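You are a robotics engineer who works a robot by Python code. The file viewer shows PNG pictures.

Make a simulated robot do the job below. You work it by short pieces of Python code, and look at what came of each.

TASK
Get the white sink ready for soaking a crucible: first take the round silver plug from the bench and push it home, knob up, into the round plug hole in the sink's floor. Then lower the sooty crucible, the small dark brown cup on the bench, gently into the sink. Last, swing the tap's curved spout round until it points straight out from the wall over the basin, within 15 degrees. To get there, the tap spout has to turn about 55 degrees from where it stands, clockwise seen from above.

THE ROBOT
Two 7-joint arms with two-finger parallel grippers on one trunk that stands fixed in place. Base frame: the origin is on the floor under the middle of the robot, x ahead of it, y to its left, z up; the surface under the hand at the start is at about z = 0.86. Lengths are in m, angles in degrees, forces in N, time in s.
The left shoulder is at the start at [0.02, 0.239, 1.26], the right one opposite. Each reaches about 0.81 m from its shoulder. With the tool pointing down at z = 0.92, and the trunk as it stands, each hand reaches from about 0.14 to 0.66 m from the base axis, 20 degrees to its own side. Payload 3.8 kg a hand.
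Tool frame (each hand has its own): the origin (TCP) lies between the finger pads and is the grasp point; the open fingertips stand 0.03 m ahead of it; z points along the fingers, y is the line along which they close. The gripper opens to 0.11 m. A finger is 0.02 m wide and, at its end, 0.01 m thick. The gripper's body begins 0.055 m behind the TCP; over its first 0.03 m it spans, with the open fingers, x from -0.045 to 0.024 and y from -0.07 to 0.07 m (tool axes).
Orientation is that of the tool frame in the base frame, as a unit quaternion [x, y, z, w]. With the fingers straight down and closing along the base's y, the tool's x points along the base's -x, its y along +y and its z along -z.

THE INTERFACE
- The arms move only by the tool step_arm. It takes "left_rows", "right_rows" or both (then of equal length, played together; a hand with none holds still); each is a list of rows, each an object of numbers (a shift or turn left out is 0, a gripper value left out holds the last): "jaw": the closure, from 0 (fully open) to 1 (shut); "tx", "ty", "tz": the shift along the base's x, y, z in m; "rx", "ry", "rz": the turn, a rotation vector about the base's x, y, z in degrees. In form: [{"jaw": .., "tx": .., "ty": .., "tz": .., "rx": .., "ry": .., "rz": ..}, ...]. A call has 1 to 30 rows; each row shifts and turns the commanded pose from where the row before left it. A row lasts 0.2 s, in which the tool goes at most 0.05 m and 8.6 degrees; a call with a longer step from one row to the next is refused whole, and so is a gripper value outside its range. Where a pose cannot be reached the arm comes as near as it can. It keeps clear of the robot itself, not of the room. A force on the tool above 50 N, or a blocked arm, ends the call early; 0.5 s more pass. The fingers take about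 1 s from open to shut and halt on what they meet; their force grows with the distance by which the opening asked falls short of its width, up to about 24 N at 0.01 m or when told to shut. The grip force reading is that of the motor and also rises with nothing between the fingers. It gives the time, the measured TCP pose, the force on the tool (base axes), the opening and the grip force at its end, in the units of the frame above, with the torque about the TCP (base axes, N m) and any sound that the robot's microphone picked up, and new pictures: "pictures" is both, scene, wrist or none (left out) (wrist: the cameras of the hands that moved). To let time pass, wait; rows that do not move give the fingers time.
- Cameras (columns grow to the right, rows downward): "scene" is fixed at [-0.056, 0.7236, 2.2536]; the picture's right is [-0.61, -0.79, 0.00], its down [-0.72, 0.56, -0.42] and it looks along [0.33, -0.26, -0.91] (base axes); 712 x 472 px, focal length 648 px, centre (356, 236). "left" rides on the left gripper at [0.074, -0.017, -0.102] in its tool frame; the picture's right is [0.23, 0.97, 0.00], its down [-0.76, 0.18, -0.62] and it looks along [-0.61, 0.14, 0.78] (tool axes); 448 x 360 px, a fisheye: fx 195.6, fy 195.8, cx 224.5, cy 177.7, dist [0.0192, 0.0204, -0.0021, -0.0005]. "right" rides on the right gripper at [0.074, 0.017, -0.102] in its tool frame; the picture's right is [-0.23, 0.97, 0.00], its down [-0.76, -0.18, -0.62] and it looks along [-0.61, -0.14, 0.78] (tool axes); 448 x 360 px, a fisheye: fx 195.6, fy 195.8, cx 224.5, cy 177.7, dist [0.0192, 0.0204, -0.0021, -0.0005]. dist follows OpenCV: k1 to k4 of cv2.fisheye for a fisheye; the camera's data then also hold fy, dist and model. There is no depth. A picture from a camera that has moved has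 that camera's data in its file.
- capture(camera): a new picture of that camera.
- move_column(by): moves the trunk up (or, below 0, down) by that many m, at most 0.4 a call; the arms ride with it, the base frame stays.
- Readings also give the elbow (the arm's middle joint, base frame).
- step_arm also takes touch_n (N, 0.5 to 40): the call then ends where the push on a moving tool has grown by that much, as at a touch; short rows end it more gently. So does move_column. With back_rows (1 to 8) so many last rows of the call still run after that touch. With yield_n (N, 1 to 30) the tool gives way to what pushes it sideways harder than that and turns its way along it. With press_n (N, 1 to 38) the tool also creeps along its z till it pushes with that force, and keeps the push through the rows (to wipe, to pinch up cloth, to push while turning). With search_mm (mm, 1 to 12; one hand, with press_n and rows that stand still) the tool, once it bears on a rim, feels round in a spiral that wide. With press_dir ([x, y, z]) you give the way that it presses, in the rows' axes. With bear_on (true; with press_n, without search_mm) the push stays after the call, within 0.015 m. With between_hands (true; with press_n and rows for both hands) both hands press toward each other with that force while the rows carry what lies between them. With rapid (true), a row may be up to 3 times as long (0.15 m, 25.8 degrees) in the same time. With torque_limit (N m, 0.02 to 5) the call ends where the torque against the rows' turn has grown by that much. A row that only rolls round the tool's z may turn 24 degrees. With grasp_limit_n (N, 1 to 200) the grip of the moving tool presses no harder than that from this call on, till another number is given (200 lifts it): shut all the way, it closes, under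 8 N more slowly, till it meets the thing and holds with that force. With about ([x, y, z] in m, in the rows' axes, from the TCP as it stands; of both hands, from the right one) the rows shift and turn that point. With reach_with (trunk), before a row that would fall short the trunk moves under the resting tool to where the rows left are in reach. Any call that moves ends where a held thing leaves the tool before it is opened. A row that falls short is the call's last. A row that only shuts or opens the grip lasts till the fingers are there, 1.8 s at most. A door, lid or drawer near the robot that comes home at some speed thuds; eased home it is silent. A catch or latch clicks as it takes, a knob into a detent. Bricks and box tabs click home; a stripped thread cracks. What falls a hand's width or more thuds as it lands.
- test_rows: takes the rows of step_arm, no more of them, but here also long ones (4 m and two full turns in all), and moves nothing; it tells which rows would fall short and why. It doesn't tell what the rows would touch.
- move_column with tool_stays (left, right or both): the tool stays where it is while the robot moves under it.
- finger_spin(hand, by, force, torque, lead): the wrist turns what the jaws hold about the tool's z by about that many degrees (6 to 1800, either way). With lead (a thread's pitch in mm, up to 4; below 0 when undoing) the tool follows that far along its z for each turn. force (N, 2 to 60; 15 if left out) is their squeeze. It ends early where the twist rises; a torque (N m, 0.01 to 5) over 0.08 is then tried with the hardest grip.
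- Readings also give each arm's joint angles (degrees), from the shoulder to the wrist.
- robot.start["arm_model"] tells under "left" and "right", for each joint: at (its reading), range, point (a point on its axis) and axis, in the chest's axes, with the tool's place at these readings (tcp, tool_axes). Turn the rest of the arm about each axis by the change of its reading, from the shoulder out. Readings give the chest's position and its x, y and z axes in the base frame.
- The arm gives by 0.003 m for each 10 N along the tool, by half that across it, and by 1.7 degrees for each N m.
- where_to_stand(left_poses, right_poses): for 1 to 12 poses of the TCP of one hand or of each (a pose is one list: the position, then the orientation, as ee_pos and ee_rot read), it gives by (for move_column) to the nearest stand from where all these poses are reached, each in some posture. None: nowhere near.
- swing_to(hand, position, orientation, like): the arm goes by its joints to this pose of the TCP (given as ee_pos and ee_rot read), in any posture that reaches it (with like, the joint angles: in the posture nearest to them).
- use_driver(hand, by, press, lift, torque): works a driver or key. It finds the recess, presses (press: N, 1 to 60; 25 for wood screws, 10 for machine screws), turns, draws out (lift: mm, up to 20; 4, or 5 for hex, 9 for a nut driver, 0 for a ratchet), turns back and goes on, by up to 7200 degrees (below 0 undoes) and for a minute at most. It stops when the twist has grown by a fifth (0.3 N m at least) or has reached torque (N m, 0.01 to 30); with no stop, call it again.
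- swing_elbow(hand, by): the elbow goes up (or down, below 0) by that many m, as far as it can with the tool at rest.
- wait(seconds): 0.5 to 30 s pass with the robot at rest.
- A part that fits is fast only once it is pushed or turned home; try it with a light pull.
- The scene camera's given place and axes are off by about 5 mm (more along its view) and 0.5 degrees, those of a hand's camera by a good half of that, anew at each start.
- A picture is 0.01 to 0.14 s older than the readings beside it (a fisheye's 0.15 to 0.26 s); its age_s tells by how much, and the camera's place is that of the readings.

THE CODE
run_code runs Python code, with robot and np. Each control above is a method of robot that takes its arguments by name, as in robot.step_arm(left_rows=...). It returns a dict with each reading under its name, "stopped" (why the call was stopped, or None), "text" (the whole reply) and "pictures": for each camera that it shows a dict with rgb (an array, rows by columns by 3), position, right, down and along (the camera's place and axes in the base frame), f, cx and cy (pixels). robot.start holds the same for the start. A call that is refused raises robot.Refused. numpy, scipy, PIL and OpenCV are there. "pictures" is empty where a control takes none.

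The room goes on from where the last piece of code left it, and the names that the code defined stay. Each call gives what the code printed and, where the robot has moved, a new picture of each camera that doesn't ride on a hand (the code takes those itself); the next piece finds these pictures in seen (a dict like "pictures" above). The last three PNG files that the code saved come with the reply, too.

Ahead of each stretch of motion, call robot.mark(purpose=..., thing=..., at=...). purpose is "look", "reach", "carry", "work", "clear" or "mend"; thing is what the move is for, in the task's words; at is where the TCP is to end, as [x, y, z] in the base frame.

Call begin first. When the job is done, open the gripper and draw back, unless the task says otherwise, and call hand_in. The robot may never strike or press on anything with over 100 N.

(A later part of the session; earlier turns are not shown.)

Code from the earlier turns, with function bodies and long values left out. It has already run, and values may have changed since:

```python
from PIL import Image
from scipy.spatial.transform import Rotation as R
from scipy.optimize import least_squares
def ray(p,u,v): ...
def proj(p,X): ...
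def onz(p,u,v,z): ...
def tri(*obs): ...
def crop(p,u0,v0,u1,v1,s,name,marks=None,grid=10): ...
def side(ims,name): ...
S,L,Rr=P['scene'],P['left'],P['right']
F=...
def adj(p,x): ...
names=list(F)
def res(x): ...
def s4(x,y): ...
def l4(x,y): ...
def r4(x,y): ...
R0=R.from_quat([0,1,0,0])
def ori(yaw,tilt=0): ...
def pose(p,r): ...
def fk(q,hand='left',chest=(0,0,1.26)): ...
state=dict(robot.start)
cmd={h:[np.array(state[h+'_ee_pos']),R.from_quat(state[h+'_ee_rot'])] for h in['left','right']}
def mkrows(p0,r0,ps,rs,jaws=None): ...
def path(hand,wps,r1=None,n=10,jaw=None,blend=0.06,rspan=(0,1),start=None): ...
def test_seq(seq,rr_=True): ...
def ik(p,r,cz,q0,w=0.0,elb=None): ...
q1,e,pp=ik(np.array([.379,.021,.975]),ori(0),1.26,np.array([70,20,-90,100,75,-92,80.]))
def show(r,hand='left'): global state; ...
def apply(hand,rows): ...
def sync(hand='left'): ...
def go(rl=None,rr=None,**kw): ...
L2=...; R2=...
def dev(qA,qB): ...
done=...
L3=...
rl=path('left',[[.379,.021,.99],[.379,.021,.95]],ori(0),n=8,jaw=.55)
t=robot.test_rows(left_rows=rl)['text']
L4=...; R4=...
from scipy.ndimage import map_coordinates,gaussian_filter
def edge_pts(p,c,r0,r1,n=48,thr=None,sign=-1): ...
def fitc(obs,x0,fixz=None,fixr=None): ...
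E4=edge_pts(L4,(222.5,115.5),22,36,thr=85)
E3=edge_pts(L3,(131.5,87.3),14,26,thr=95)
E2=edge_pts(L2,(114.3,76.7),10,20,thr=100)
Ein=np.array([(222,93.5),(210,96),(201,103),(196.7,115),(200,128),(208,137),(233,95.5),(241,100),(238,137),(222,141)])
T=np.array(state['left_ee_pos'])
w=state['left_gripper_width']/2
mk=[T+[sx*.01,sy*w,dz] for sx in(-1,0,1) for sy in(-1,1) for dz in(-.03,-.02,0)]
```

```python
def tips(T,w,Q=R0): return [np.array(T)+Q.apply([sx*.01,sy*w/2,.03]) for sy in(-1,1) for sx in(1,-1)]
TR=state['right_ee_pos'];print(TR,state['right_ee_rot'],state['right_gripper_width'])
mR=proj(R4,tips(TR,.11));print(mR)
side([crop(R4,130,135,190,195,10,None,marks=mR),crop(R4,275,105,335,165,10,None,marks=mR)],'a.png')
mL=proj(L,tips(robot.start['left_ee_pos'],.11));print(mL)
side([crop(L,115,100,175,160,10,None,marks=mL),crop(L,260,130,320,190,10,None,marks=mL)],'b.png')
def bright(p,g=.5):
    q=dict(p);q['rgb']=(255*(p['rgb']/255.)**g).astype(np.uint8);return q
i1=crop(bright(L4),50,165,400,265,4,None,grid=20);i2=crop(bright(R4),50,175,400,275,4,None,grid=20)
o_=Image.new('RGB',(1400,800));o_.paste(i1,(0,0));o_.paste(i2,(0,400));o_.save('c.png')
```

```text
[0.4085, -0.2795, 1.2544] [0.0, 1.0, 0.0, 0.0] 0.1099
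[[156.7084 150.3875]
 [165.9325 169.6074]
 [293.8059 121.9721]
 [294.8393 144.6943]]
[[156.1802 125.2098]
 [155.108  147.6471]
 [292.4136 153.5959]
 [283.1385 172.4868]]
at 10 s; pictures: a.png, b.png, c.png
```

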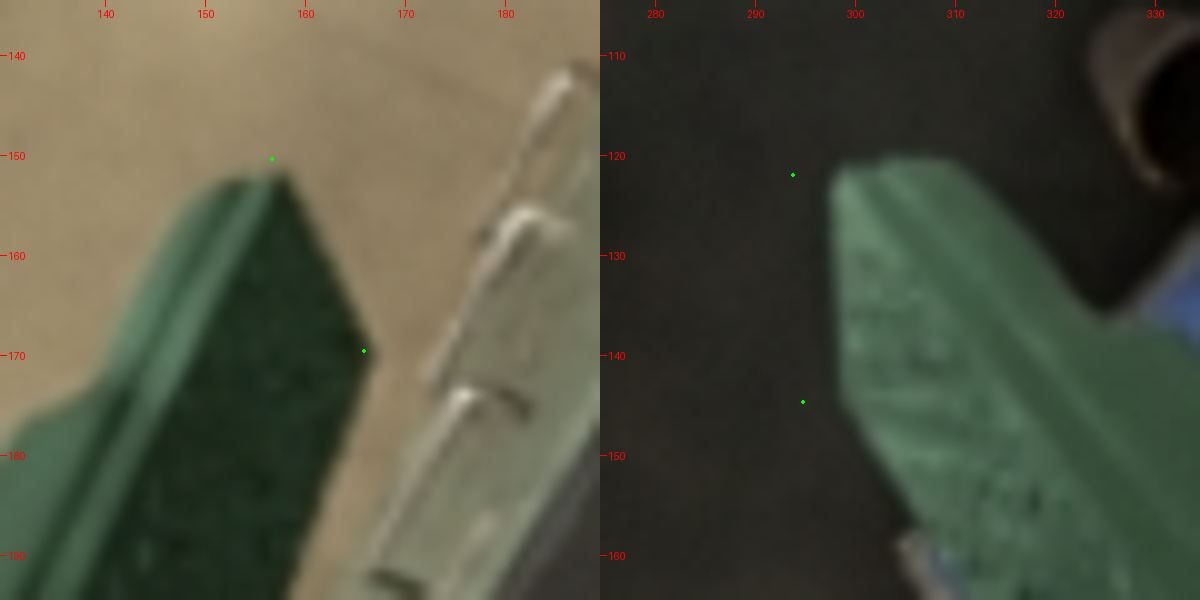

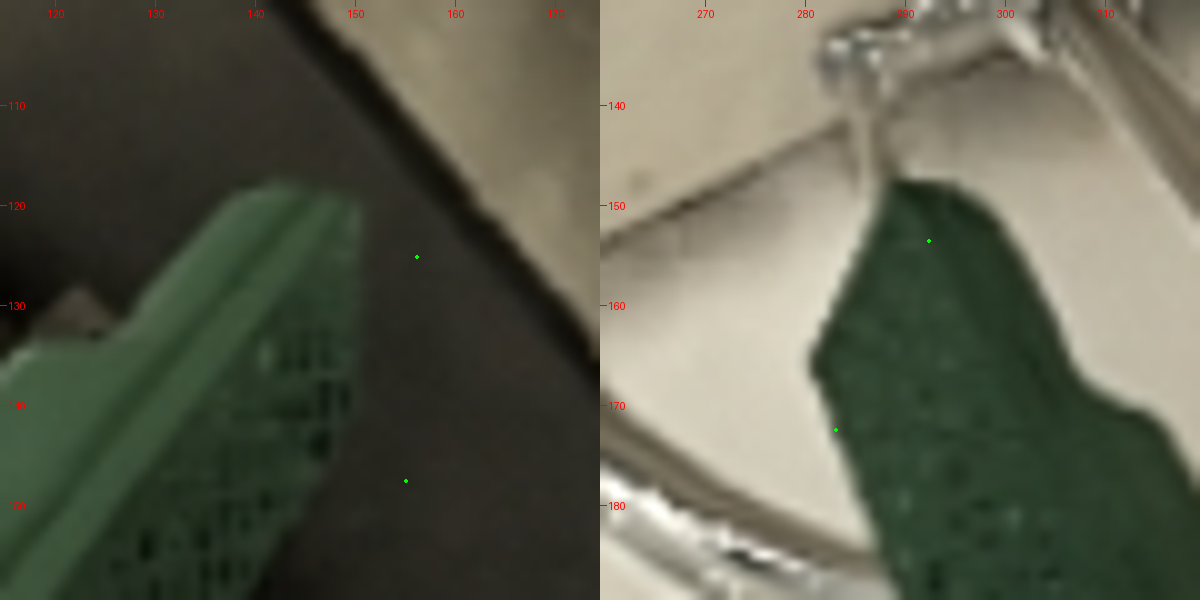

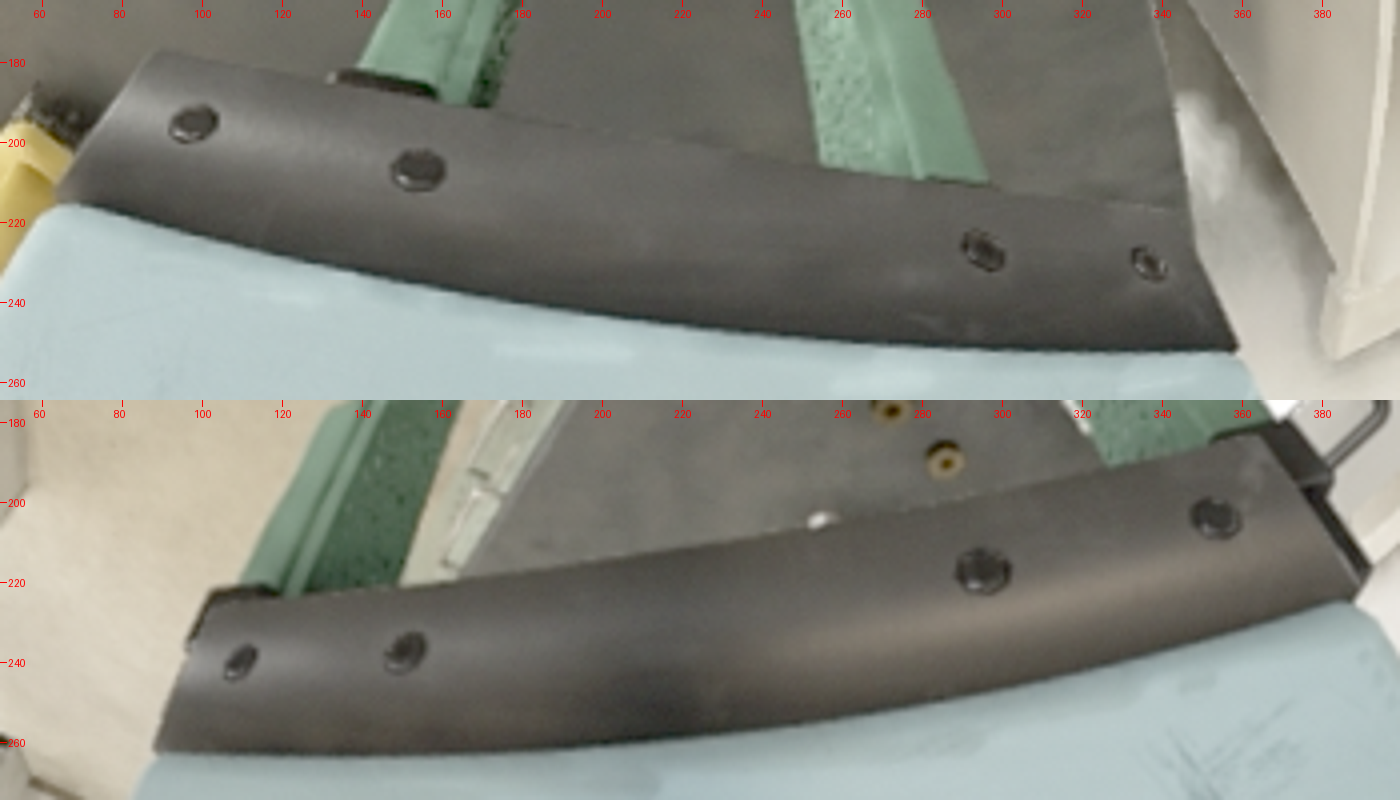

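```python
def spot(p,u,v,rad=3):
    g=gaussian_filter(p['rgb'].astype(float).mean(2),1.0)-gaussian_filter(p['rgb'].astype(float).mean(2),3.0)
    us,vs=np.meshgrid(np.arange(u-rad,u+rad,.1),np.arange(v-rad,v+rad,.1))
    val=map_coordinates(g,[vs,us],order=3);i=np.argmin(val);return (round(us.flat[i],2),round(vs.flat[i],2))
S4=seen['scene']
V=dict(S=(S4,'S'),L=(L,'L'),R=(Rr,'R'),L2=(L2,'L'),L3=(L3,'L'),L4=(L4,'L'),R2=(R2,'R'))
F['A'].update(L2=(290.8,49.2),L3=(322.8,59.2));F['B'].update(L2=(323.8,77.2),L3=(354.2,89.8));F['C'].update(L2=(330.2,94.8),L3=(358.5,108.5));F['D'].update(L2=(349.5,40.5),L3=(381.2,51.8))
F['E']=dict(S=(372,323.5),L=(199,52.5),L2=(260.2,63.2),L3=(290.5,72.8))
for n in 'ABCDE':
    for c in F[n]:F[n][c]=spot(V[c][0],*F[n][c])
F['hole'].update(L2=(314.8,56.5),L3=(346.5,67.5));F['benchc'].update(L2=(115.5,2.8));F['cruc'].update(L2=(96.8,151.2),R2=(334.5,115.5))
F['nut1'].update(L2=(66.2,186.5),R2=(272.2,176.7));F['nut2'].update(R2=(285.5,190))
F['knob'].update(L2=(110,78.5),L3=(126.2,91.5),L4=(222.3,124.8),R2=(343,48.3))
F['disc'].update(L2=(114.3,76.7),L3=(131.5,87.3),L4=(222.7,115.9),R2=(339,47.7))
F['appc'].update(L2=(138.5,170.5),R2=(385,112.5));F['ledge'].update(L2=(304.5,206))
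def cadj(p,x):
    q=dict(p);B=np.stack([p['right'],p['down'],p['along']],1)
    q['position']=np.array(p['position'])+B@x[:3]
    B2=B@R.from_rotvec(x[3:6]).as_matrix()
    q['right'],q['down'],q['along']=B2.T
    return q
TL0=np.array(robot.start['left_ee_pos']);TR0=np.array(robot.start['right_ee_pos'])
tipobs=[('L',.11,1,-1,(150.7,119.5)),('L',.11,-1,-1,(149.5,141.5)),('L',.11,1,1,(288.5,147)),('L',.11,-1,1,(280.2,165.5)),
('L',.0497,1,-1,(188.7,125.3)),('L',.0497,1,1,(254.5,138.5)),('L',.0497,-1,1,(246.8,158.7)),
('R',.11,1,-1,(158,151.3)),('R',.11,-1,-1,(167.3,170)),('R',.11,1,1,(297.4,121.2)),('R',.11,-1,1,(298.5,144))]
scr=dict(L=[(97.8,195),(153.8,206.8),(295,227),(336.8,230)],R=[(109.5,240),(150.7,237.5),(295.2,217),(353.5,203.8)])
def bundle():
    global names,XS,CAL,VC
    names=list(F);vn=list(V)
    X0=np.array([tri(*[(V[c][0],*uv) for c,uv in F[n].items()])[0] for n in names])
    nv=len(vn)
    def cams(x):
        m=dict(S=x[:6],L=x[6:12],R=x[12:18]);pv=x[25:25+6*nv].reshape(-1,6)
        return m,{c:cadj(V[c][0],m[V[c][1]]+pv[i]) for i,c in enumerate(vn)},pv
    def res(x):
        m,cs,pv=cams(x);X=x[25+6*nv:].reshape(-1,3);r=[]
        for n,Xi in zip(names,X):
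            for c,uv in F[n].items(): r+=list((proj(cs[c],Xi)-uv)/(0.25 if len(n)==1 else .5))
        hc=dict(L=(cadj(L,m['L']),TL0),R=(cadj(Rr,m['R']),TR0));g=x[18:21];s=x[21:25]
        for h,w,sx,sy,uv in tipobs:
            r+=list((proj(hc[h][0],hc[h][1]+R0.apply([sx*(.01+g[0]),sy*(w/2+g[1]),.03+g[2]]))-uv)/.5)
        for h in 'LR':
            for y,uv in zip([-s[3],-s[2],s[2],s[3]],scr[h]): r+=list((proj(hc[h][0],hc[h][1]+R0.apply([s[0],y,s[1]]))-uv)/.5)
        sg=np.array([.005,.005,.01]+[np.radians(.5)]*3+([.003,.003,.005]+[np.radians(.3)]*3)*2)
        return np.r_[r,x[:18]/sg,g/[.001,.0005,.002],(pv/([.0005]*3+[np.radians(.08)]*3)).ravel()]
    o=least_squares(res,np.r_[np.zeros(21),.024,-.06,.025,.05,np.zeros(6*nv),X0.ravel()],loss='soft_l1',f_scale=1.5,x_scale=.001)
    print(o.cost,o.x[:18].reshape(3,6),o.x[18:25])
    CAL,VC,pv=cams(o.x);XS=dict(zip(names,o.x[25+6*nv:].reshape(-1,3)))
    for n in names:print(n,XS[n])
bundle()
def cl(p):return cadj(p,CAL['L'])
E4=edge_pts(L4,(222.5,115.5),22,33.5,thr=70)
print(fitc([(VC['L4'],E4),(VC['L3'],E3),(VC['L2'],E2)],[.378,.022,.865,.033]))
for z in[.86,.865,.868,.871]:print(z,fitc([(VC['L4'],Ein)],[.378,.022,z,.033],fixz=z))
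```

```text
54.06123276808018 [[-0.0016  0.0065  0.0083 -0.0044  0.002   0.007 ]
 [ 0.0037  0.0048  0.0007 -0.0033 -0.001   0.0081]
 [-0.0009  0.0004  0.0015 -0.0031 -0.0014  0.0051]] [-0.0002  0.0005  0.0002  0.0224 -0.063   0.0255  0.0465]
A [0.2415 0.4651 0.5442]
B [0.2918 0.6237 0.5449]
C [0.3467 0.6792 0.5456]
D [0.1193 0.6696 0.5456]
hole [0.2334 0.5587 0.5452]
ledge [0.6573 0.5933 0.8533]
benchc [0.2269 0.0067 0.845 ]
green [ 0.627  -0.0135  0.9334]
nut1 [ 0.7482 -0.2034  0.8669]
nut2 [ 0.8189 -0.1603  0.8659]
knob [0.3825 0.0232 0.8779]
disc [0.3812 0.023  0.8585]
cruc [ 0.5536 -0.0142  0.8987]
appc [0.5368 0.113  0.9549]
E [0.3233 0.3761 0.5435]
(array([0.3817, 0.0228, 0.8611, 0.0337]), np.float64(0.72))
0.86 (array([0.383 , 0.0234, 0.86  , 0.0274]), np.float64(0.33))
0.865 (array([0.381 , 0.023 , 0.8641, 0.0267]), np.float64(0.32))
0.868 (array([0.3799, 0.0228, 0.868 , 0.0263]), np.float64(0.32))
0.871 (array([0.3787, 0.0225, 0.8708, 0.0258]), np.float64(0.31))
at 10 s; pictures: none, as the robot has not moved
```

```python
print(fitc([(cl(L4),Ein)],[.378,.022,.864,.033],fixz=.864),onz(cl(L4),222.3,124.8,.88))
sync()
robot.mark(purpose='reach',thing='round silver plug',at=[.3815,.023,.9005])
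r=go(path('left',[[.3815,.023,.9005]],ori(0),n=5,jaw=.68))
L5=robot.capture(camera='left')['pictures']['left']
crop(L5,150,85,300,205,8,'a.png')
```

```text
(array([0.3813, 0.0229, 0.8674, 0.0268]), np.float64(0.33)) [0.3817 0.0227 0.88  ]
stopped: None t 11.8
  ee_pos [0.3809, 0.0228, 0.9015]
  ee_rot [0.0, 1.0, 0.0, 0.0]
  force [-0.8, -0.7, -0.9]
  torque [0.01, -0.02, 0.01]
  gripper_width 0.0357
  grasp_force 0.0
  joint angles [88.2, 12.3, -118.4, 97.9, 83.6, -61.8, 87.6]
  elbow [0.3415, 0.2824, 1.2355]
  chest [-0.0002, -0.0007, 1.2602]
  > left joints allow a turn about the tool's z of: [260.0, -80.0]
at 12 s; pictures: scene, a.png
```

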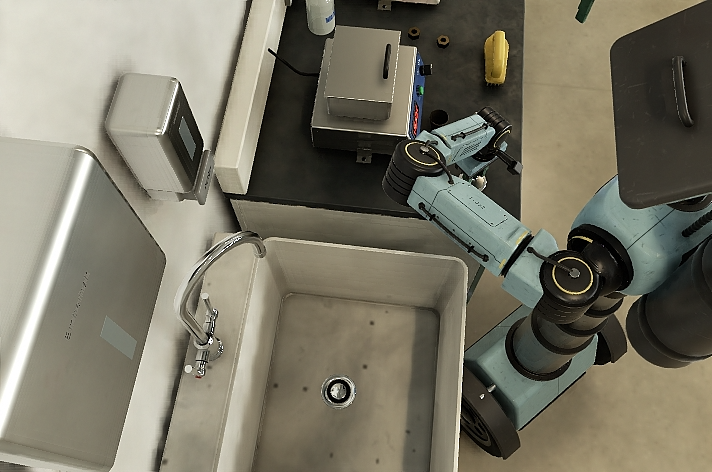

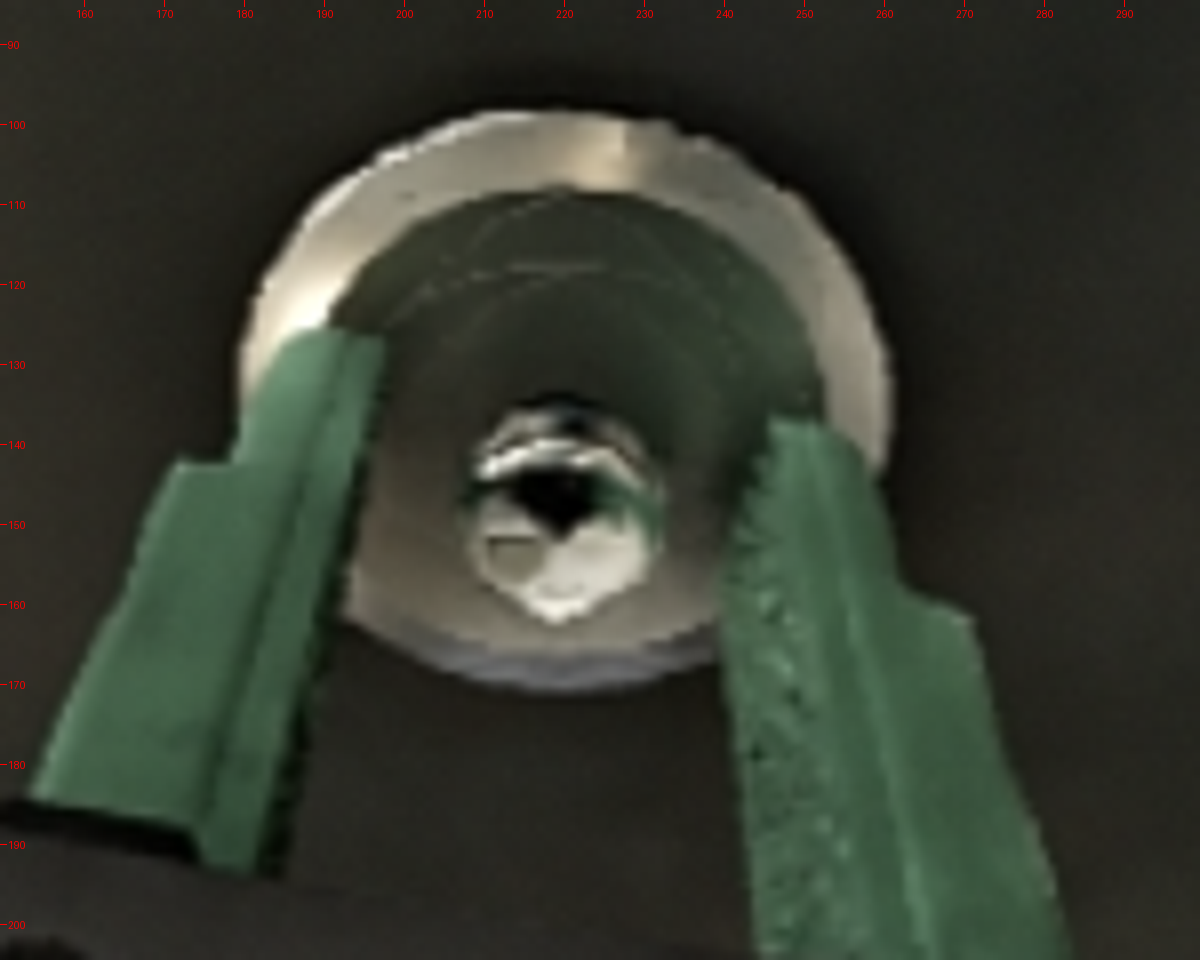

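```python
def c8(x,y):return(150+x/8-.5,85+y/8-.5)
E5=np.array([c8(*p) for p in[(240,380),(252,295),(310,207),(400,146),(480,115),(560,110),(660,122),(730,155),(810,210),(860,285),(893,380),(888,450),(345,625),(420,665),(500,686),(580,690),(660,680),(715,662)]])
Ein5=np.array([c8(*p) for p in[(330,318),(370,255),(430,215),(500,195),(570,188),(650,197),(720,226),(780,278),(815,345),(824,410),(400,618),(480,642),(560,653),(640,645),(700,625)]])
print(fitc([(VC['L4'],E4),(VC['L3'],E3),(cl(L5),E5)],[.378,.022,.865,.033]))
print(fitc([(VC['L4'],Ein),(cl(L5),Ein5)],[.378,.022,.865,.033]))
for z in[.858,.86,.862,.864,.866]:print(z,fitc([(cl(L5),E5)],[.378,.022,z,.033],fixz=z),fitc([(cl(L5),Ein5)],[.378,.022,z,.033],fixz=z))
for z in[.866,.87,.875,.88,.885]:print(z,onz(cl(L5),219.5,151,z),onz(cl(L5),219.5,135,z),np.linalg.norm(onz(cl(L5),207.5,149,z)-onz(cl(L5),232.5,149,z)))
```

```text
(array([0.3816, 0.0231, 0.8617, 0.0336]), np.float64(0.79))
(array([0.3791, 0.0232, 0.8698, 0.0261]), np.float64(0.47))
0.858 (array([0.384 , 0.0242, 0.8597, 0.035 ]), np.float64(0.31)) (array([0.3851, 0.0247, 0.8596, 0.0283]), np.float64(0.5))
0.86 (array([0.383 , 0.024 , 0.86  , 0.0345]), np.float64(0.31)) (array([0.384 , 0.0245, 0.8609, 0.0279]), np.float64(0.49))
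0.862 (array([0.382 , 0.0238, 0.862 , 0.0341]), np.float64(0.3)) (array([0.383 , 0.0243, 0.862 , 0.0275]), np.float64(0.49))
0.864 (array([0.381 , 0.0236, 0.864 , 0.0336]), np.float64(0.3)) (array([0.382 , 0.0241, 0.864 , 0.0272]), np.float64(0.48))
0.866 (array([0.3799, 0.0234, 0.866 , 0.0331]), np.float64(0.29)) (array([0.381 , 0.0239, 0.866 , 0.0268]), np.float64(0.47))
0.866 [0.3918 0.0258 0.866 ] [0.3772 0.0228 0.866 ] 0.020726779085679516
0.87 [0.3894 0.0254 0.87  ] [0.3753 0.0224 0.87  ] 0.020135593785768107
0.875 [0.3865 0.0249 0.875 ] [0.3728 0.022  0.875 ] 0.019396612160878835
0.88 [0.3835 0.0243 0.88  ] [0.3704 0.0215 0.88  ] 0.01865763053598959
0.885 [0.3805 0.0238 0.885 ] [0.368  0.0211 0.885 ] 0.017918648911100343
at 12 s; pictures: none, as the robot has not moved
```

```python
r=go([dict(jaw=1.0)])
L6=robot.capture(camera='left')['pictures']['left']
crop(L6,150,85,300,205,8,'a.png')
rl=path('left',[[.3815,.023,.975],[.30,.33,.975],[.2334,.50,.93],[.2334,.5587,.78],[.2334,.5587,.67]],ori(0),n=28,blend=.07)
print(robot.test_rows(left_rows=rl)['text'],max(np.linalg.norm([w['tx'],w['ty'],w['tz']]) for w in rl))
```

```text
stopped: None t 12.4
  ee_pos [0.3808, 0.0229, 0.9015]
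  ee_rot [0.0, 1.0, 0.0, 0.0]
  force [0.9, 0.0, 0.1]
  torque [-0.02, -0.04, -0.01]
  gripper_width 0.0191
  grasp_force 24.0
  joint angles [88.2, 12.3, -118.4, 97.9, 83.6, -61.8, 87.7]
  elbow [0.3415, 0.2824, 1.2355]
  chest [-0.0003, -0.0006, 1.2602]
  > left joints allow a turn about the tool's z of: [260.0, -80.0]
every row is in reach 0.031036519492032545
at 12 s; pictures: scene, a.png
```

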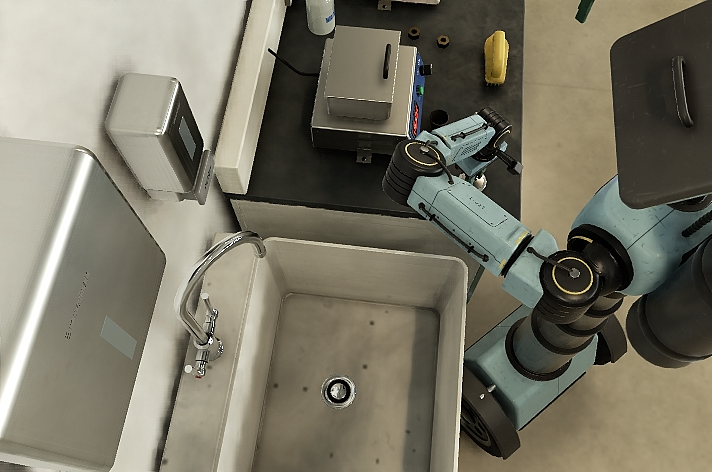

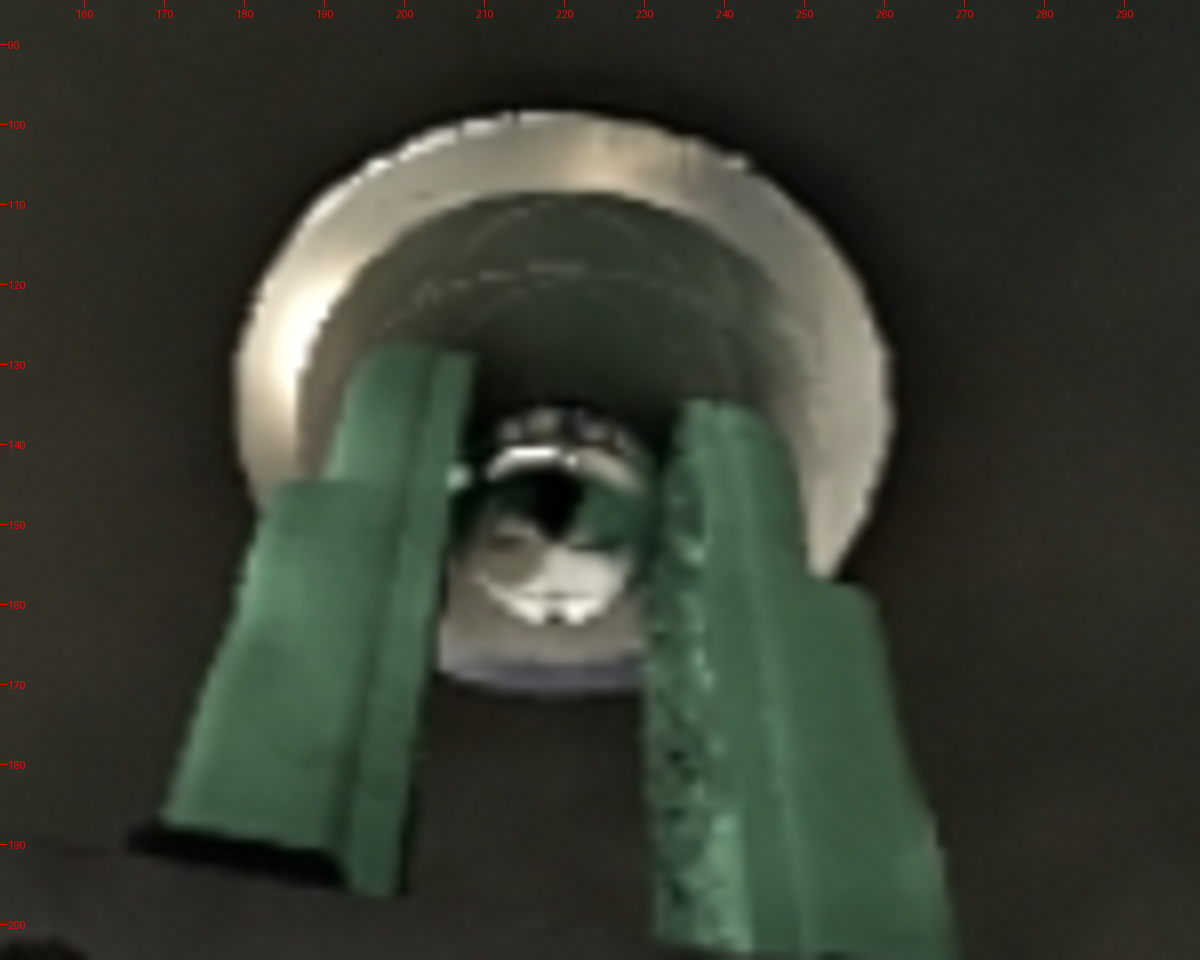

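```python
W=[[.3815,.023,.97],[.32,.42,.965],[.275,.54,.68]]
print(test_seq([(w,ori(0)) for w in W]+[([.2334,.5587,.6],ori(0)),([.2334,.5587,.565],ori(0)),([.30,.45,.97],ori(10)),([.42,.08,1.0],ori(35,15)),([.55,-.014,.97],ori(45,15)),([.55,-.014,.895],ori(45,15))],False))
rl=path('left',W,ori(0),n=24,blend=.10)
t=robot.test_rows(left_rows=rl)['text'];print(t,max(np.linalg.norm([w['tx'],w['ty'],w['tz']]) for w in rl))
if 'short' not in t:
    robot.mark(purpose='carry',thing='round silver plug',at=[.2334,.5587,.59])
    r=go(rl)
    L7=robot.capture(camera='left')['pictures']['left']
    crop(L7,0,0,448,240,3,'a.png',grid=20);crop(L7,160,35,300,185,7,'b.png')
```

```text
left hand would fall short: row 5 (row 5: the arm is stretched; short by 0.011 m and 0.0 degrees; another posture of the arm reaches the last pose; with reach_with the robot looks for a place from which the rows are in reach)
every row is in reach 0.033136708486417456
stopped: None t 17.8
  ee_pos [0.2734, 0.5408, 0.6809]
  ee_rot [0.0, 1.0, 0.0, 0.0]
  force [0.7, 0.9, -0.8]
  torque [0.0, -0.01, -0.05]
  gripper_width 0.0189
  grasp_force 24.1
  joint angles [51.3, 62.3, -119.9, 65.7, 103.0, -24.1, 0.5]
  elbow [0.144, 0.5124, 1.1367]
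  chest [-0.0003, -0.0006, 1.2593]
  > left joints allow a turn about the tool's z of: [170.0, -180.0]
at 18 s; pictures: scene, a.png, b.png
```

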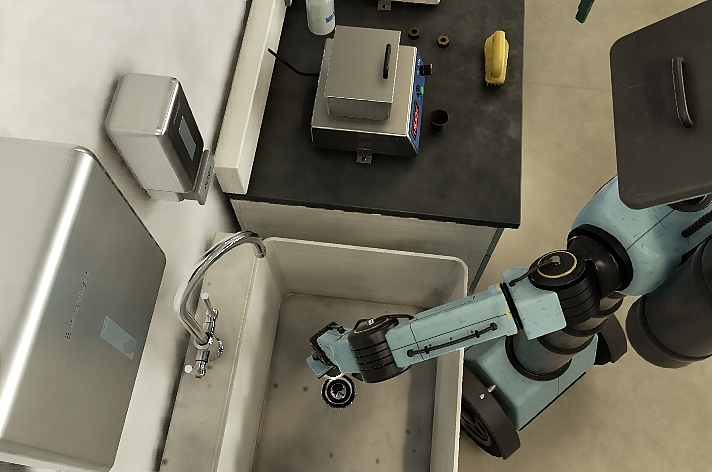

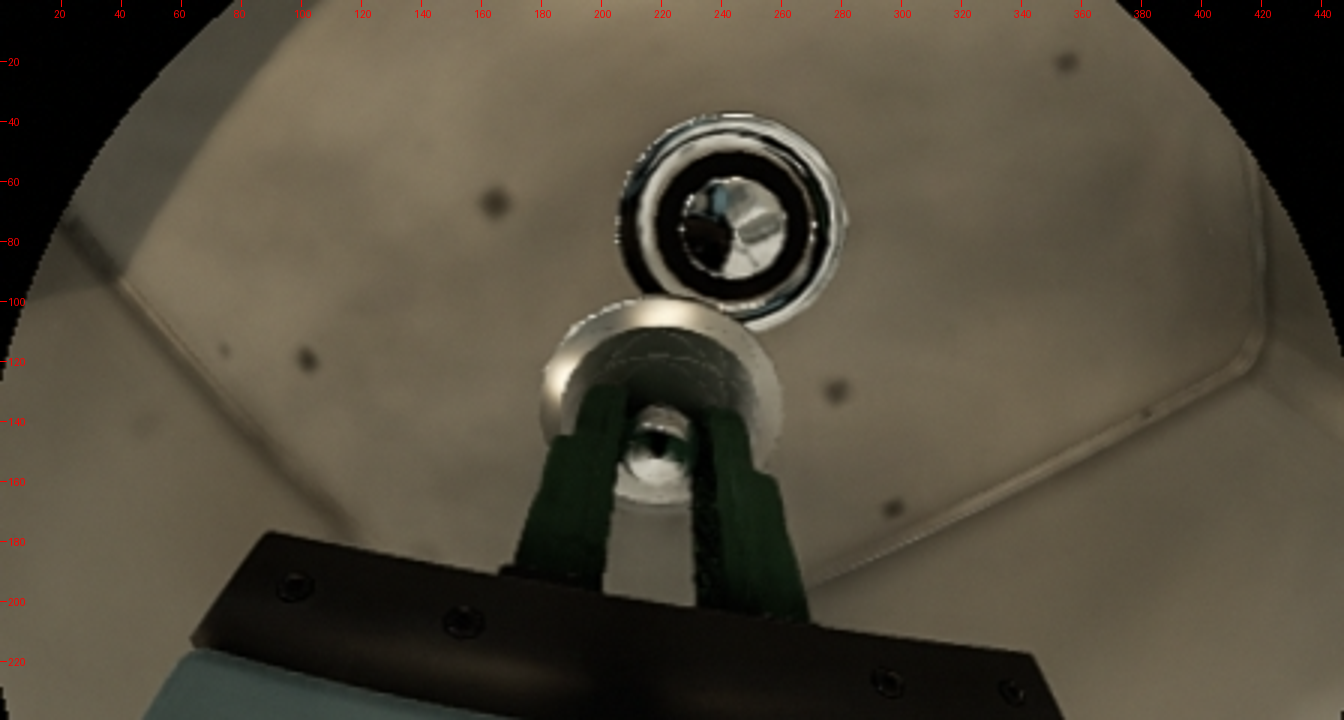

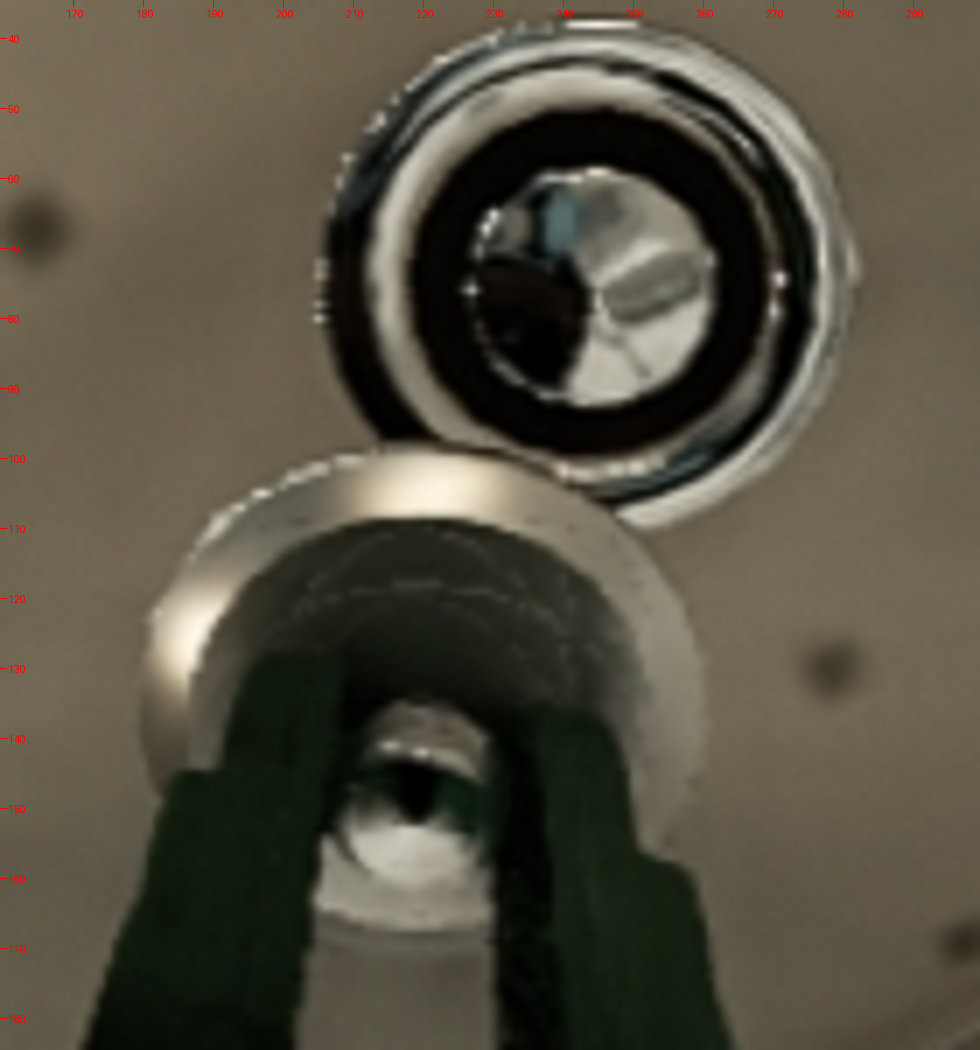

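```python
def spot2(p,u,v,rad=3):
    g=gaussian_filter(p['rgb'].astype(float).mean(2),2.5)-gaussian_filter(p['rgb'].astype(float).mean(2),6.0)
    us,vs=np.meshgrid(np.arange(u-rad,u+rad,.1),np.arange(v-rad,v+rad,.1))
    val=map_coordinates(g,[vs,us],order=3);i=np.argmin(val);return (round(us.flat[i],2),round(vs.flat[i],2))
V['L7']=(L7,'L')
for n,(x,y) in dict(A=(494,203),B=(836,391),C=(893,509),D=(1066,62),E=(307,360)).items():F[n]['L7']=spot2(L7,x/3-.5,y/3-.5)
F['hole']['L7']=(243.6,75.2)
bundle()
def c7(x,y):return(160+x/7-.5,35+y/7-.5)
Eb=edge_pts(L7,(243.6,75),21,27,thr=40,sign=1)
Eo=np.array([c7(*p) for p in[(600,17),(700,42),(790,112),(840,195),(858,270),(840,370),(780,462),(690,522),(345,385),(318,290),(345,160),(400,88),(495,32)]])
Ei=np.array([c7(*p) for p in[(600,168),(660,187),(700,228),(718,285),(700,350),(650,395),(590,407),(520,388),(485,345),(470,290),(484,220),(540,176)]])
for z in[.535,.54,.545,.55]:print(z,*[fitc([(cl(L7),E)],[.233,.558,z,.033],fixz=z) for E in(Eo,Eb,Ei)])
E6=np.array([c8(*p) for p in[(235,380),(250,295),(305,207),(400,143),(480,117),(560,110),(660,125),(745,158),(810,212),(860,288),(893,380),(888,460),(850,548),(250,480),(450,675),(540,694),(630,690)]])
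print('held',fitc([(cl(L6),E6)],[.38,.02,.863,.033],fixz=.863)[0]-[.3808,.0229,.9015,0])
print(cmd['left'][0])
```

```text
56.67848410322247 [[-0.0017  0.0079  0.01   -0.0031  0.0014  0.0088]
 [ 0.0037  0.0045  0.0005 -0.0054 -0.0007  0.0089]
 [-0.001   0.0003  0.0013 -0.0042 -0.001   0.0063]] [-0.0002  0.0006  0.0001  0.0225 -0.063   0.0255  0.0466]
A [0.2432 0.4658 0.5465]
B [0.2935 0.6241 0.5479]
C [0.3482 0.6794 0.5485]
D [0.1215 0.6702 0.5484]
hole [0.2352 0.5593 0.5476]
ledge [0.6577 0.5932 0.8554]
benchc [0.2276 0.0081 0.8455]
green [ 0.6272 -0.0131  0.934 ]
nut1 [ 0.7486 -0.2033  0.8671]
nut2 [ 0.8191 -0.1601  0.8665]
knob [0.383  0.0236 0.8774]
disc [0.3818 0.0235 0.8581]
cruc [ 0.5541 -0.0138  0.8988]
appc [0.5372 0.1133 0.9551]
E [0.3245 0.377  0.5465]
0.535 (array([0.2379, 0.562 , 0.5342, 0.0484]), np.float64(0.43)) (array([0.2375, 0.562 , 0.5337, 0.032 ]), np.float64(0.21)) (array([0.2378, 0.5625, 0.535 , 0.0222]), np.float64(0.34))
0.54 (array([0.2372, 0.5613, 0.5392, 0.0474]), np.float64(0.42)) (array([0.2368, 0.5613, 0.54  , 0.0313]), np.float64(0.2)) (array([0.2371, 0.5618, 0.54  , 0.0218]), np.float64(0.33))
0.545 (array([0.2366, 0.5607, 0.5446, 0.0464]), np.float64(0.41)) (array([0.2361, 0.5606, 0.5456, 0.0307]), np.float64(0.2)) (array([0.2365, 0.5611, 0.545 , 0.0213]), np.float64(0.32))
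0.55 (array([0.2359, 0.56  , 0.5483, 0.0455]), np.float64(0.4)) (array([0.2354, 0.5599, 0.55  , 0.03  ]), np.float64(0.2)) (array([0.2358, 0.5604, 0.5498, 0.0209]), np.float64(0.32))
held [ 0.0009  0.001  -0.0385  0.034 ]
[0.275 0.54  0.68 ]
at 18 s; pictures: none, as the robot has not moved
```

```python
r=robot.move_column(by=-.05);show(r);cmd['left'][0][2]-=.05;cmd['right'][0][2]-=.05
L8=robot.capture(camera='left')['pictures']['left'];T8=np.array(r['left_ee_pos'])
def circ(c,rad,n=36):return np.array(c)+rad*np.stack([np.cos(np.linspace(0,2*np.pi,n,endpoint=False)),np.sin(np.linspace(0,2*np.pi,n,endpoint=False)),np.zeros(n)],1)
H=np.array([.2358,.5603,.548])
crop(L8,160,25,310,175,7,'a.png',marks=proj(cl(L8),np.r_[circ(H,.0303),circ(H,.046)]))
r=go(path('left',[[.2365,.5585,.624],[.2365,.5585,.614]],ori(0),n=5,blend=.01))
L9=robot.capture(camera='left')['pictures']['left'];T9=np.array(r['left_ee_pos'])
crop(L9,150,60,300,190,7,'b.png',marks=proj(cl(L9),np.r_[circ(H,.0303),circ(H,.046)]))
for p in(L7,L8,L9):
    print([ (onz(cl(p),*spot2(p,*proj(cl(p),XS[n]),4),XS[n][2])-XS[n])[:2] for n in 'ADE'])
```

```text
stopped: None t 19.0
  ee_pos [0.2755, 0.5403, 0.6302]
  ee_rot [0.0, 1.0, 0.0, 0.0]
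  force [-0.5, -0.8, -0.4]
  torque [-0.01, 0.02, -0.01]
  gripper_width 0.0189
  grasp_force 23.9
  joint angles [50.7, 62.3, -119.1, 65.5, 102.6, -24.3, 0.5]
  elbow [0.1494, 0.51, 1.0886]
  chest [-0.0001, 0.0001, 1.2097]
stopped: None t 20.5
  ee_pos [0.237, 0.558, 0.614]
  ee_rot [0.0, 1.0, 0.0, 0.0]
  force [0.3, 0.7, -0.2]
  torque [0.04, 0.0, 0.05]
  gripper_width 0.0189
  grasp_force 23.6
  joint angles [43.3, 63.7, -115.4, 63.3, 107.8, -20.8, -7.2]
  elbow [0.1264, 0.5148, 1.0813]
  chest [-0.0002, 0.0002, 1.2096]
  > left joints allow a turn about the tool's z of: [170.0, -200.0]
[array([0.0003, 0.0004]), array([0.0002, 0.0007]), array([0.0004, 0.0001])]
[array([-0.0024, -0.0014]), array([-0.0001, -0.0027]), array([-0.0025, -0.0014])]
[array([ 0.0001, -0.0027]), array([-0.0013, -0.0016]), array([ 0.001 , -0.0035])]
at 20 s; pictures: scene, a.png, b.png
```

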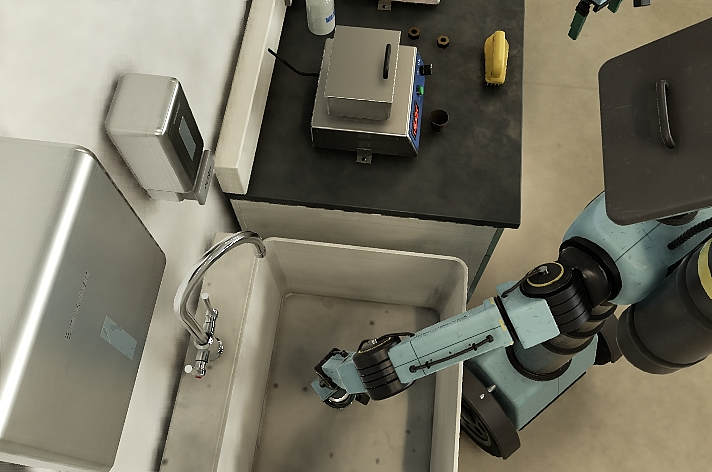

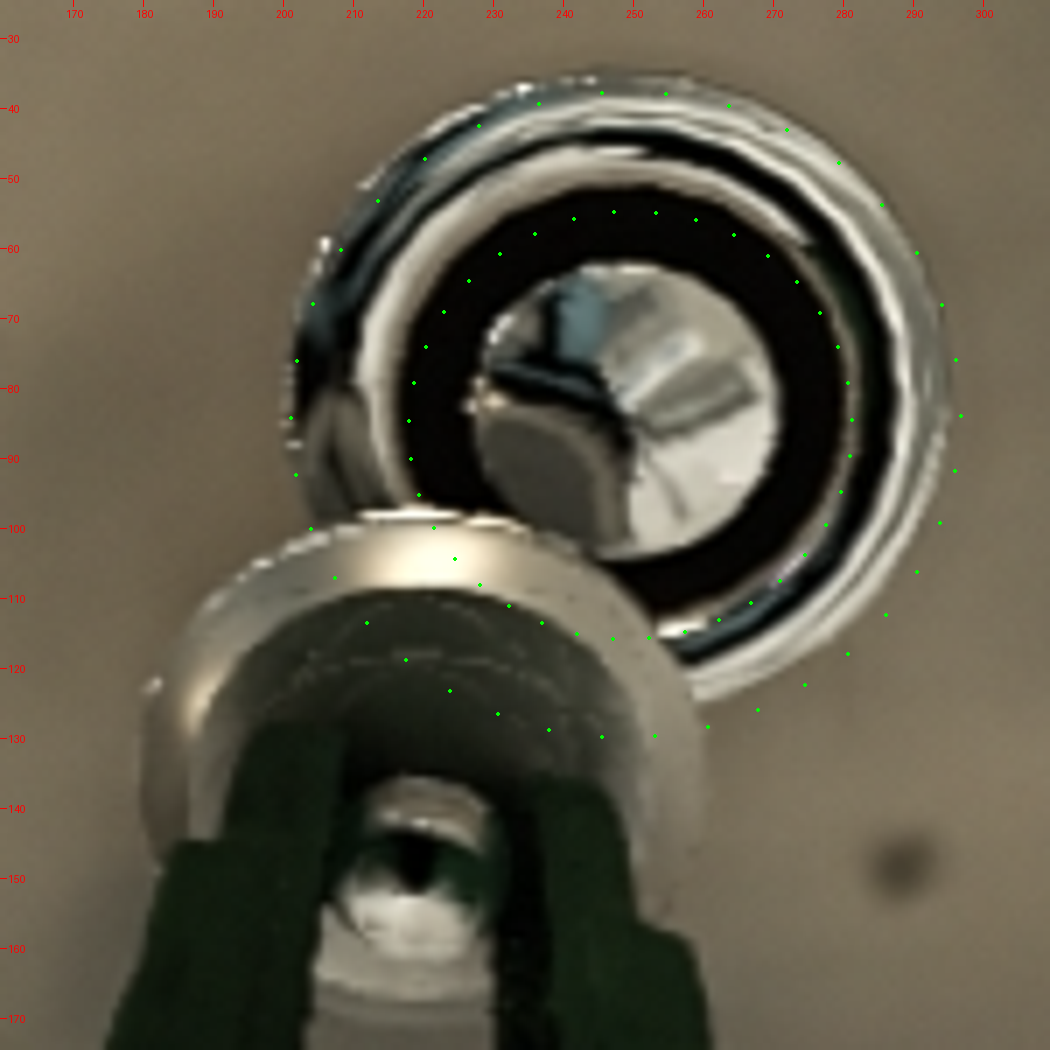

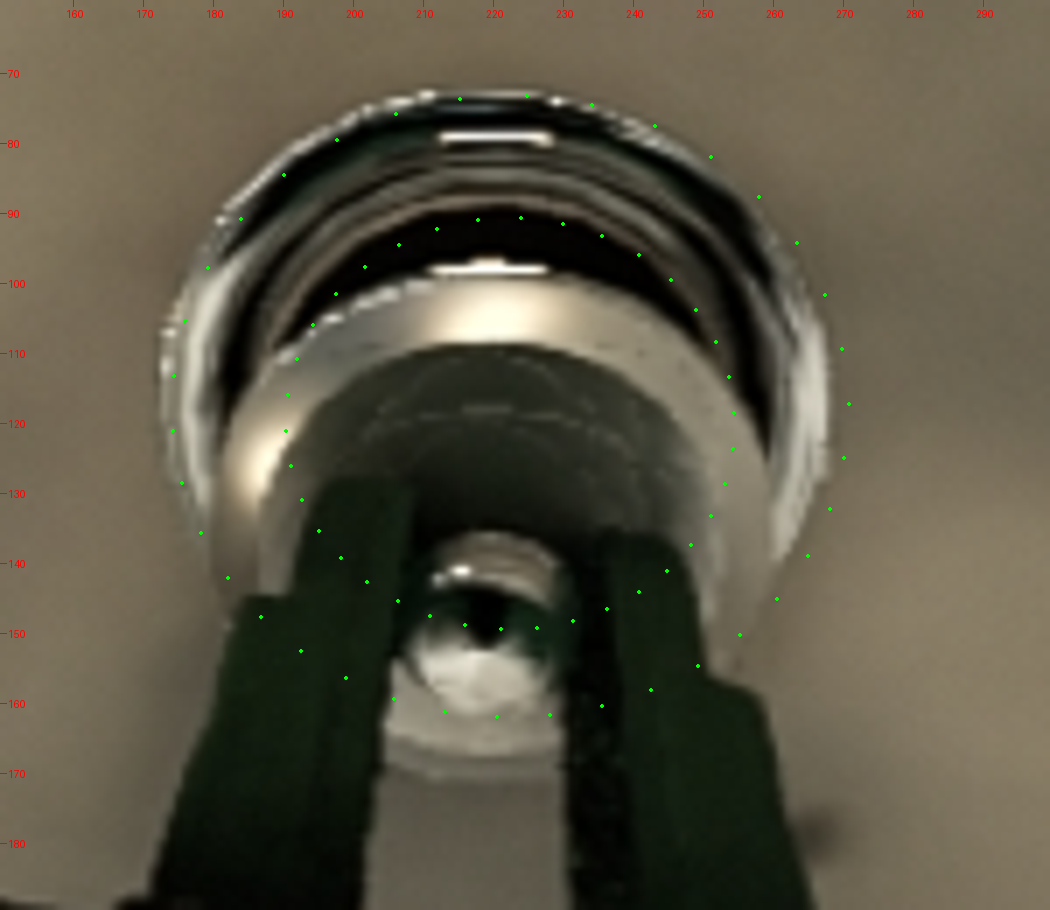

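```python
def c9(x,y):return(150+x/7-.5,60+y/7-.5)
Eo9=np.array([c9(*p) for p in[(490,90),(560,96),(650,128),(740,195),(800,272),(826,345),(831,420),(815,490),(780,565),(200,530),(170,455),(160,370),(167,320),(217,215),(290,148),(365,107),(425,91)]])
Eb9=np.array([c9(*p) for p in[(278,350),(305,295),(350,250),(410,217),(490,203),(570,216),(640,257),(690,315),(705,350)]])
for z in[.545,.548,.551]:print(z,[fitc([(cl(L9),E)],[.233,.558,z,.033],fixz=z)[0]-[*T9[:2],0,0] for E in(Eo9,Eb9)])
```

```text
0.545 [array([-0.0011,  0.    ,  0.5442,  0.0462]), array([-0.0017, -0.0005,  0.5449,  0.0305])]
0.548 [array([-0.0024, -0.0002,  0.5476,  0.0454]), array([-0.0029, -0.0007,  0.548 ,  0.0299])]
0.551 [array([-0.0036, -0.0004,  0.551 ,  0.0446]), array([-0.0041, -0.0009,  0.5462,  0.0294])]
at 20 s; pictures: none, as the robot has not moved
```

```python
robot.mark(purpose='work',thing='round silver plug',at=[.2343,.5568,.588])
r=go([dict(tx=-.0027,ty=-.0012,tz=-.003)]+[dict(tz=-.003)]*10,touch_n=5)
L10=robot.capture(camera='left')['pictures']['left'];T10=np.array(r['left_ee_pos'])
crop(L10,150,60,300,190,7,'a.png')
```

```text
stopped: stopped in row 10 (left hand): the force on the tool changed by as much as was asked; the commanded pose now lies on the row's line, as far along as the tool got t 22.9
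  ee_pos [0.2325, 0.5577, 0.5927]
  ee_rot [0.0, 1.0, 0.001, 0.0]
  force [-0.6, -0.1, -0.1]
  torque [0.0, 0.02, 0.02]
  gripper_width 0.0189
  grasp_force 23.8
  joint angles [37.5, 59.8, -110.7, 56.6, 112.8, -20.8, -13.4]
  elbow [0.1263, 0.502, 1.0578]
  chest [-0.0002, -0.0002, 1.2096]
  > left joints allow a turn about the tool's z of: [160.0, -210.0]
  > stopped in row 10 (left hand): the force on the tool changed by as much as was asked; the commanded pose now lies on the row's line, as far along as the tool got
at 23 s; pictures: scene, a.png
```

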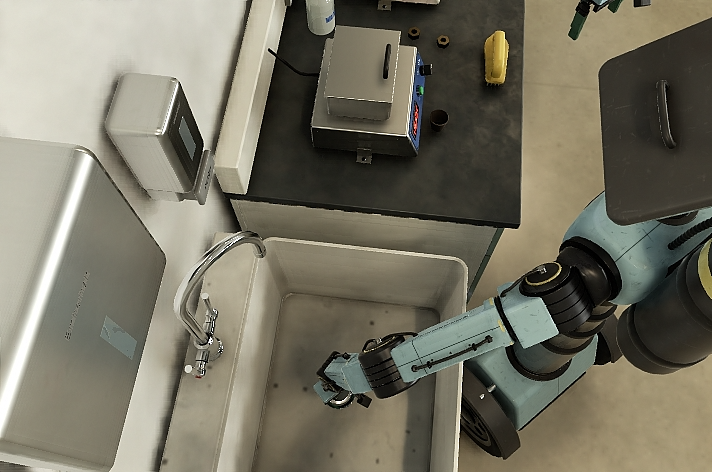

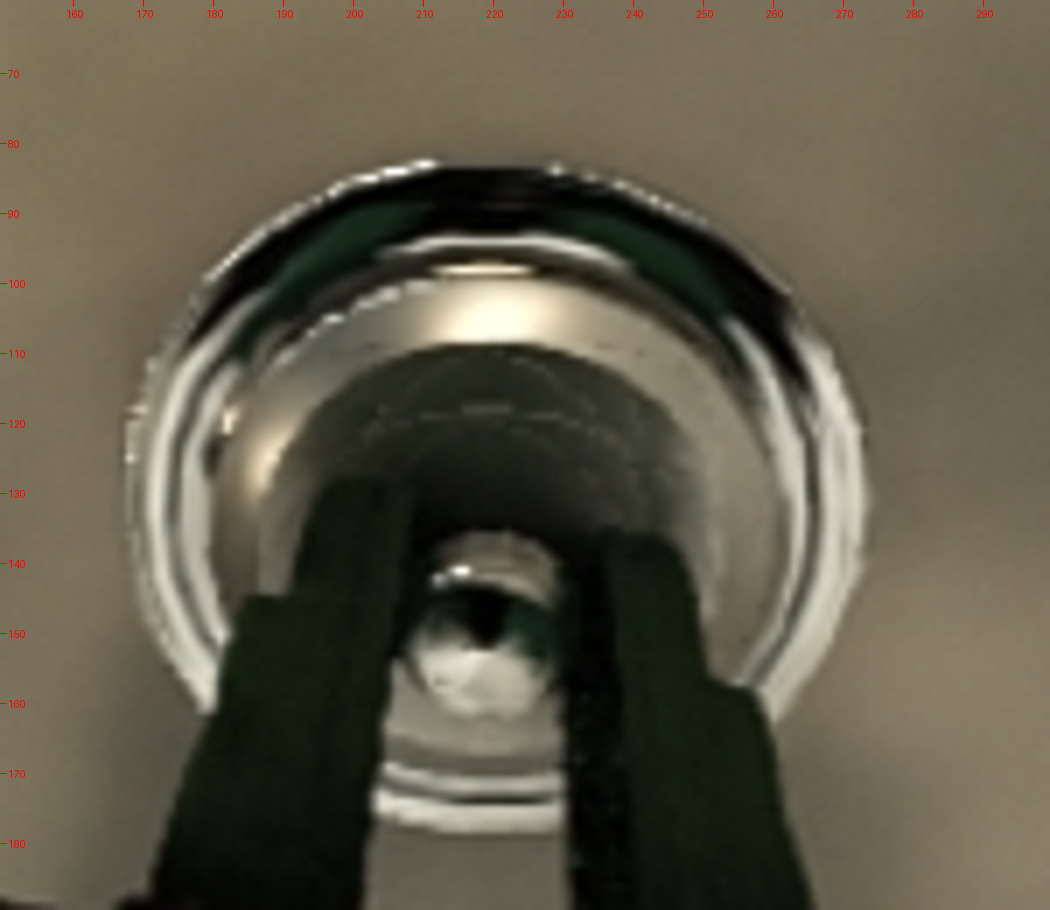

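```python
r=go([dict(tz=0)]*8,press_n=25);sync()
L11=robot.capture(camera='left')['pictures']['left'];T11=np.array(r['left_ee_pos'])
crop(L11,150,60,300,190,7,'a.png')
```

```text
stopped: None t 24.8
  ee_pos [0.2338, 0.558, 0.5862]
  ee_rot [0.0, 1.0, 0.0, 0.001]
  force [-2.7, -3.7, 26.9]
  torque [-0.1, 0.03, -0.07]
  gripper_width 0.0189
  grasp_force 24.2
  joint angles [35.3, 58.4, -107.9, 53.5, 115.1, -21.7, -16.9]
  elbow [0.1239, 0.4994, 1.0479]
  chest [-0.0017, -0.0026, 1.2087]
  > left joints allow a turn about the tool's z of: [160.0, -210.0]
at 25 s; pictures: scene, a.png
```

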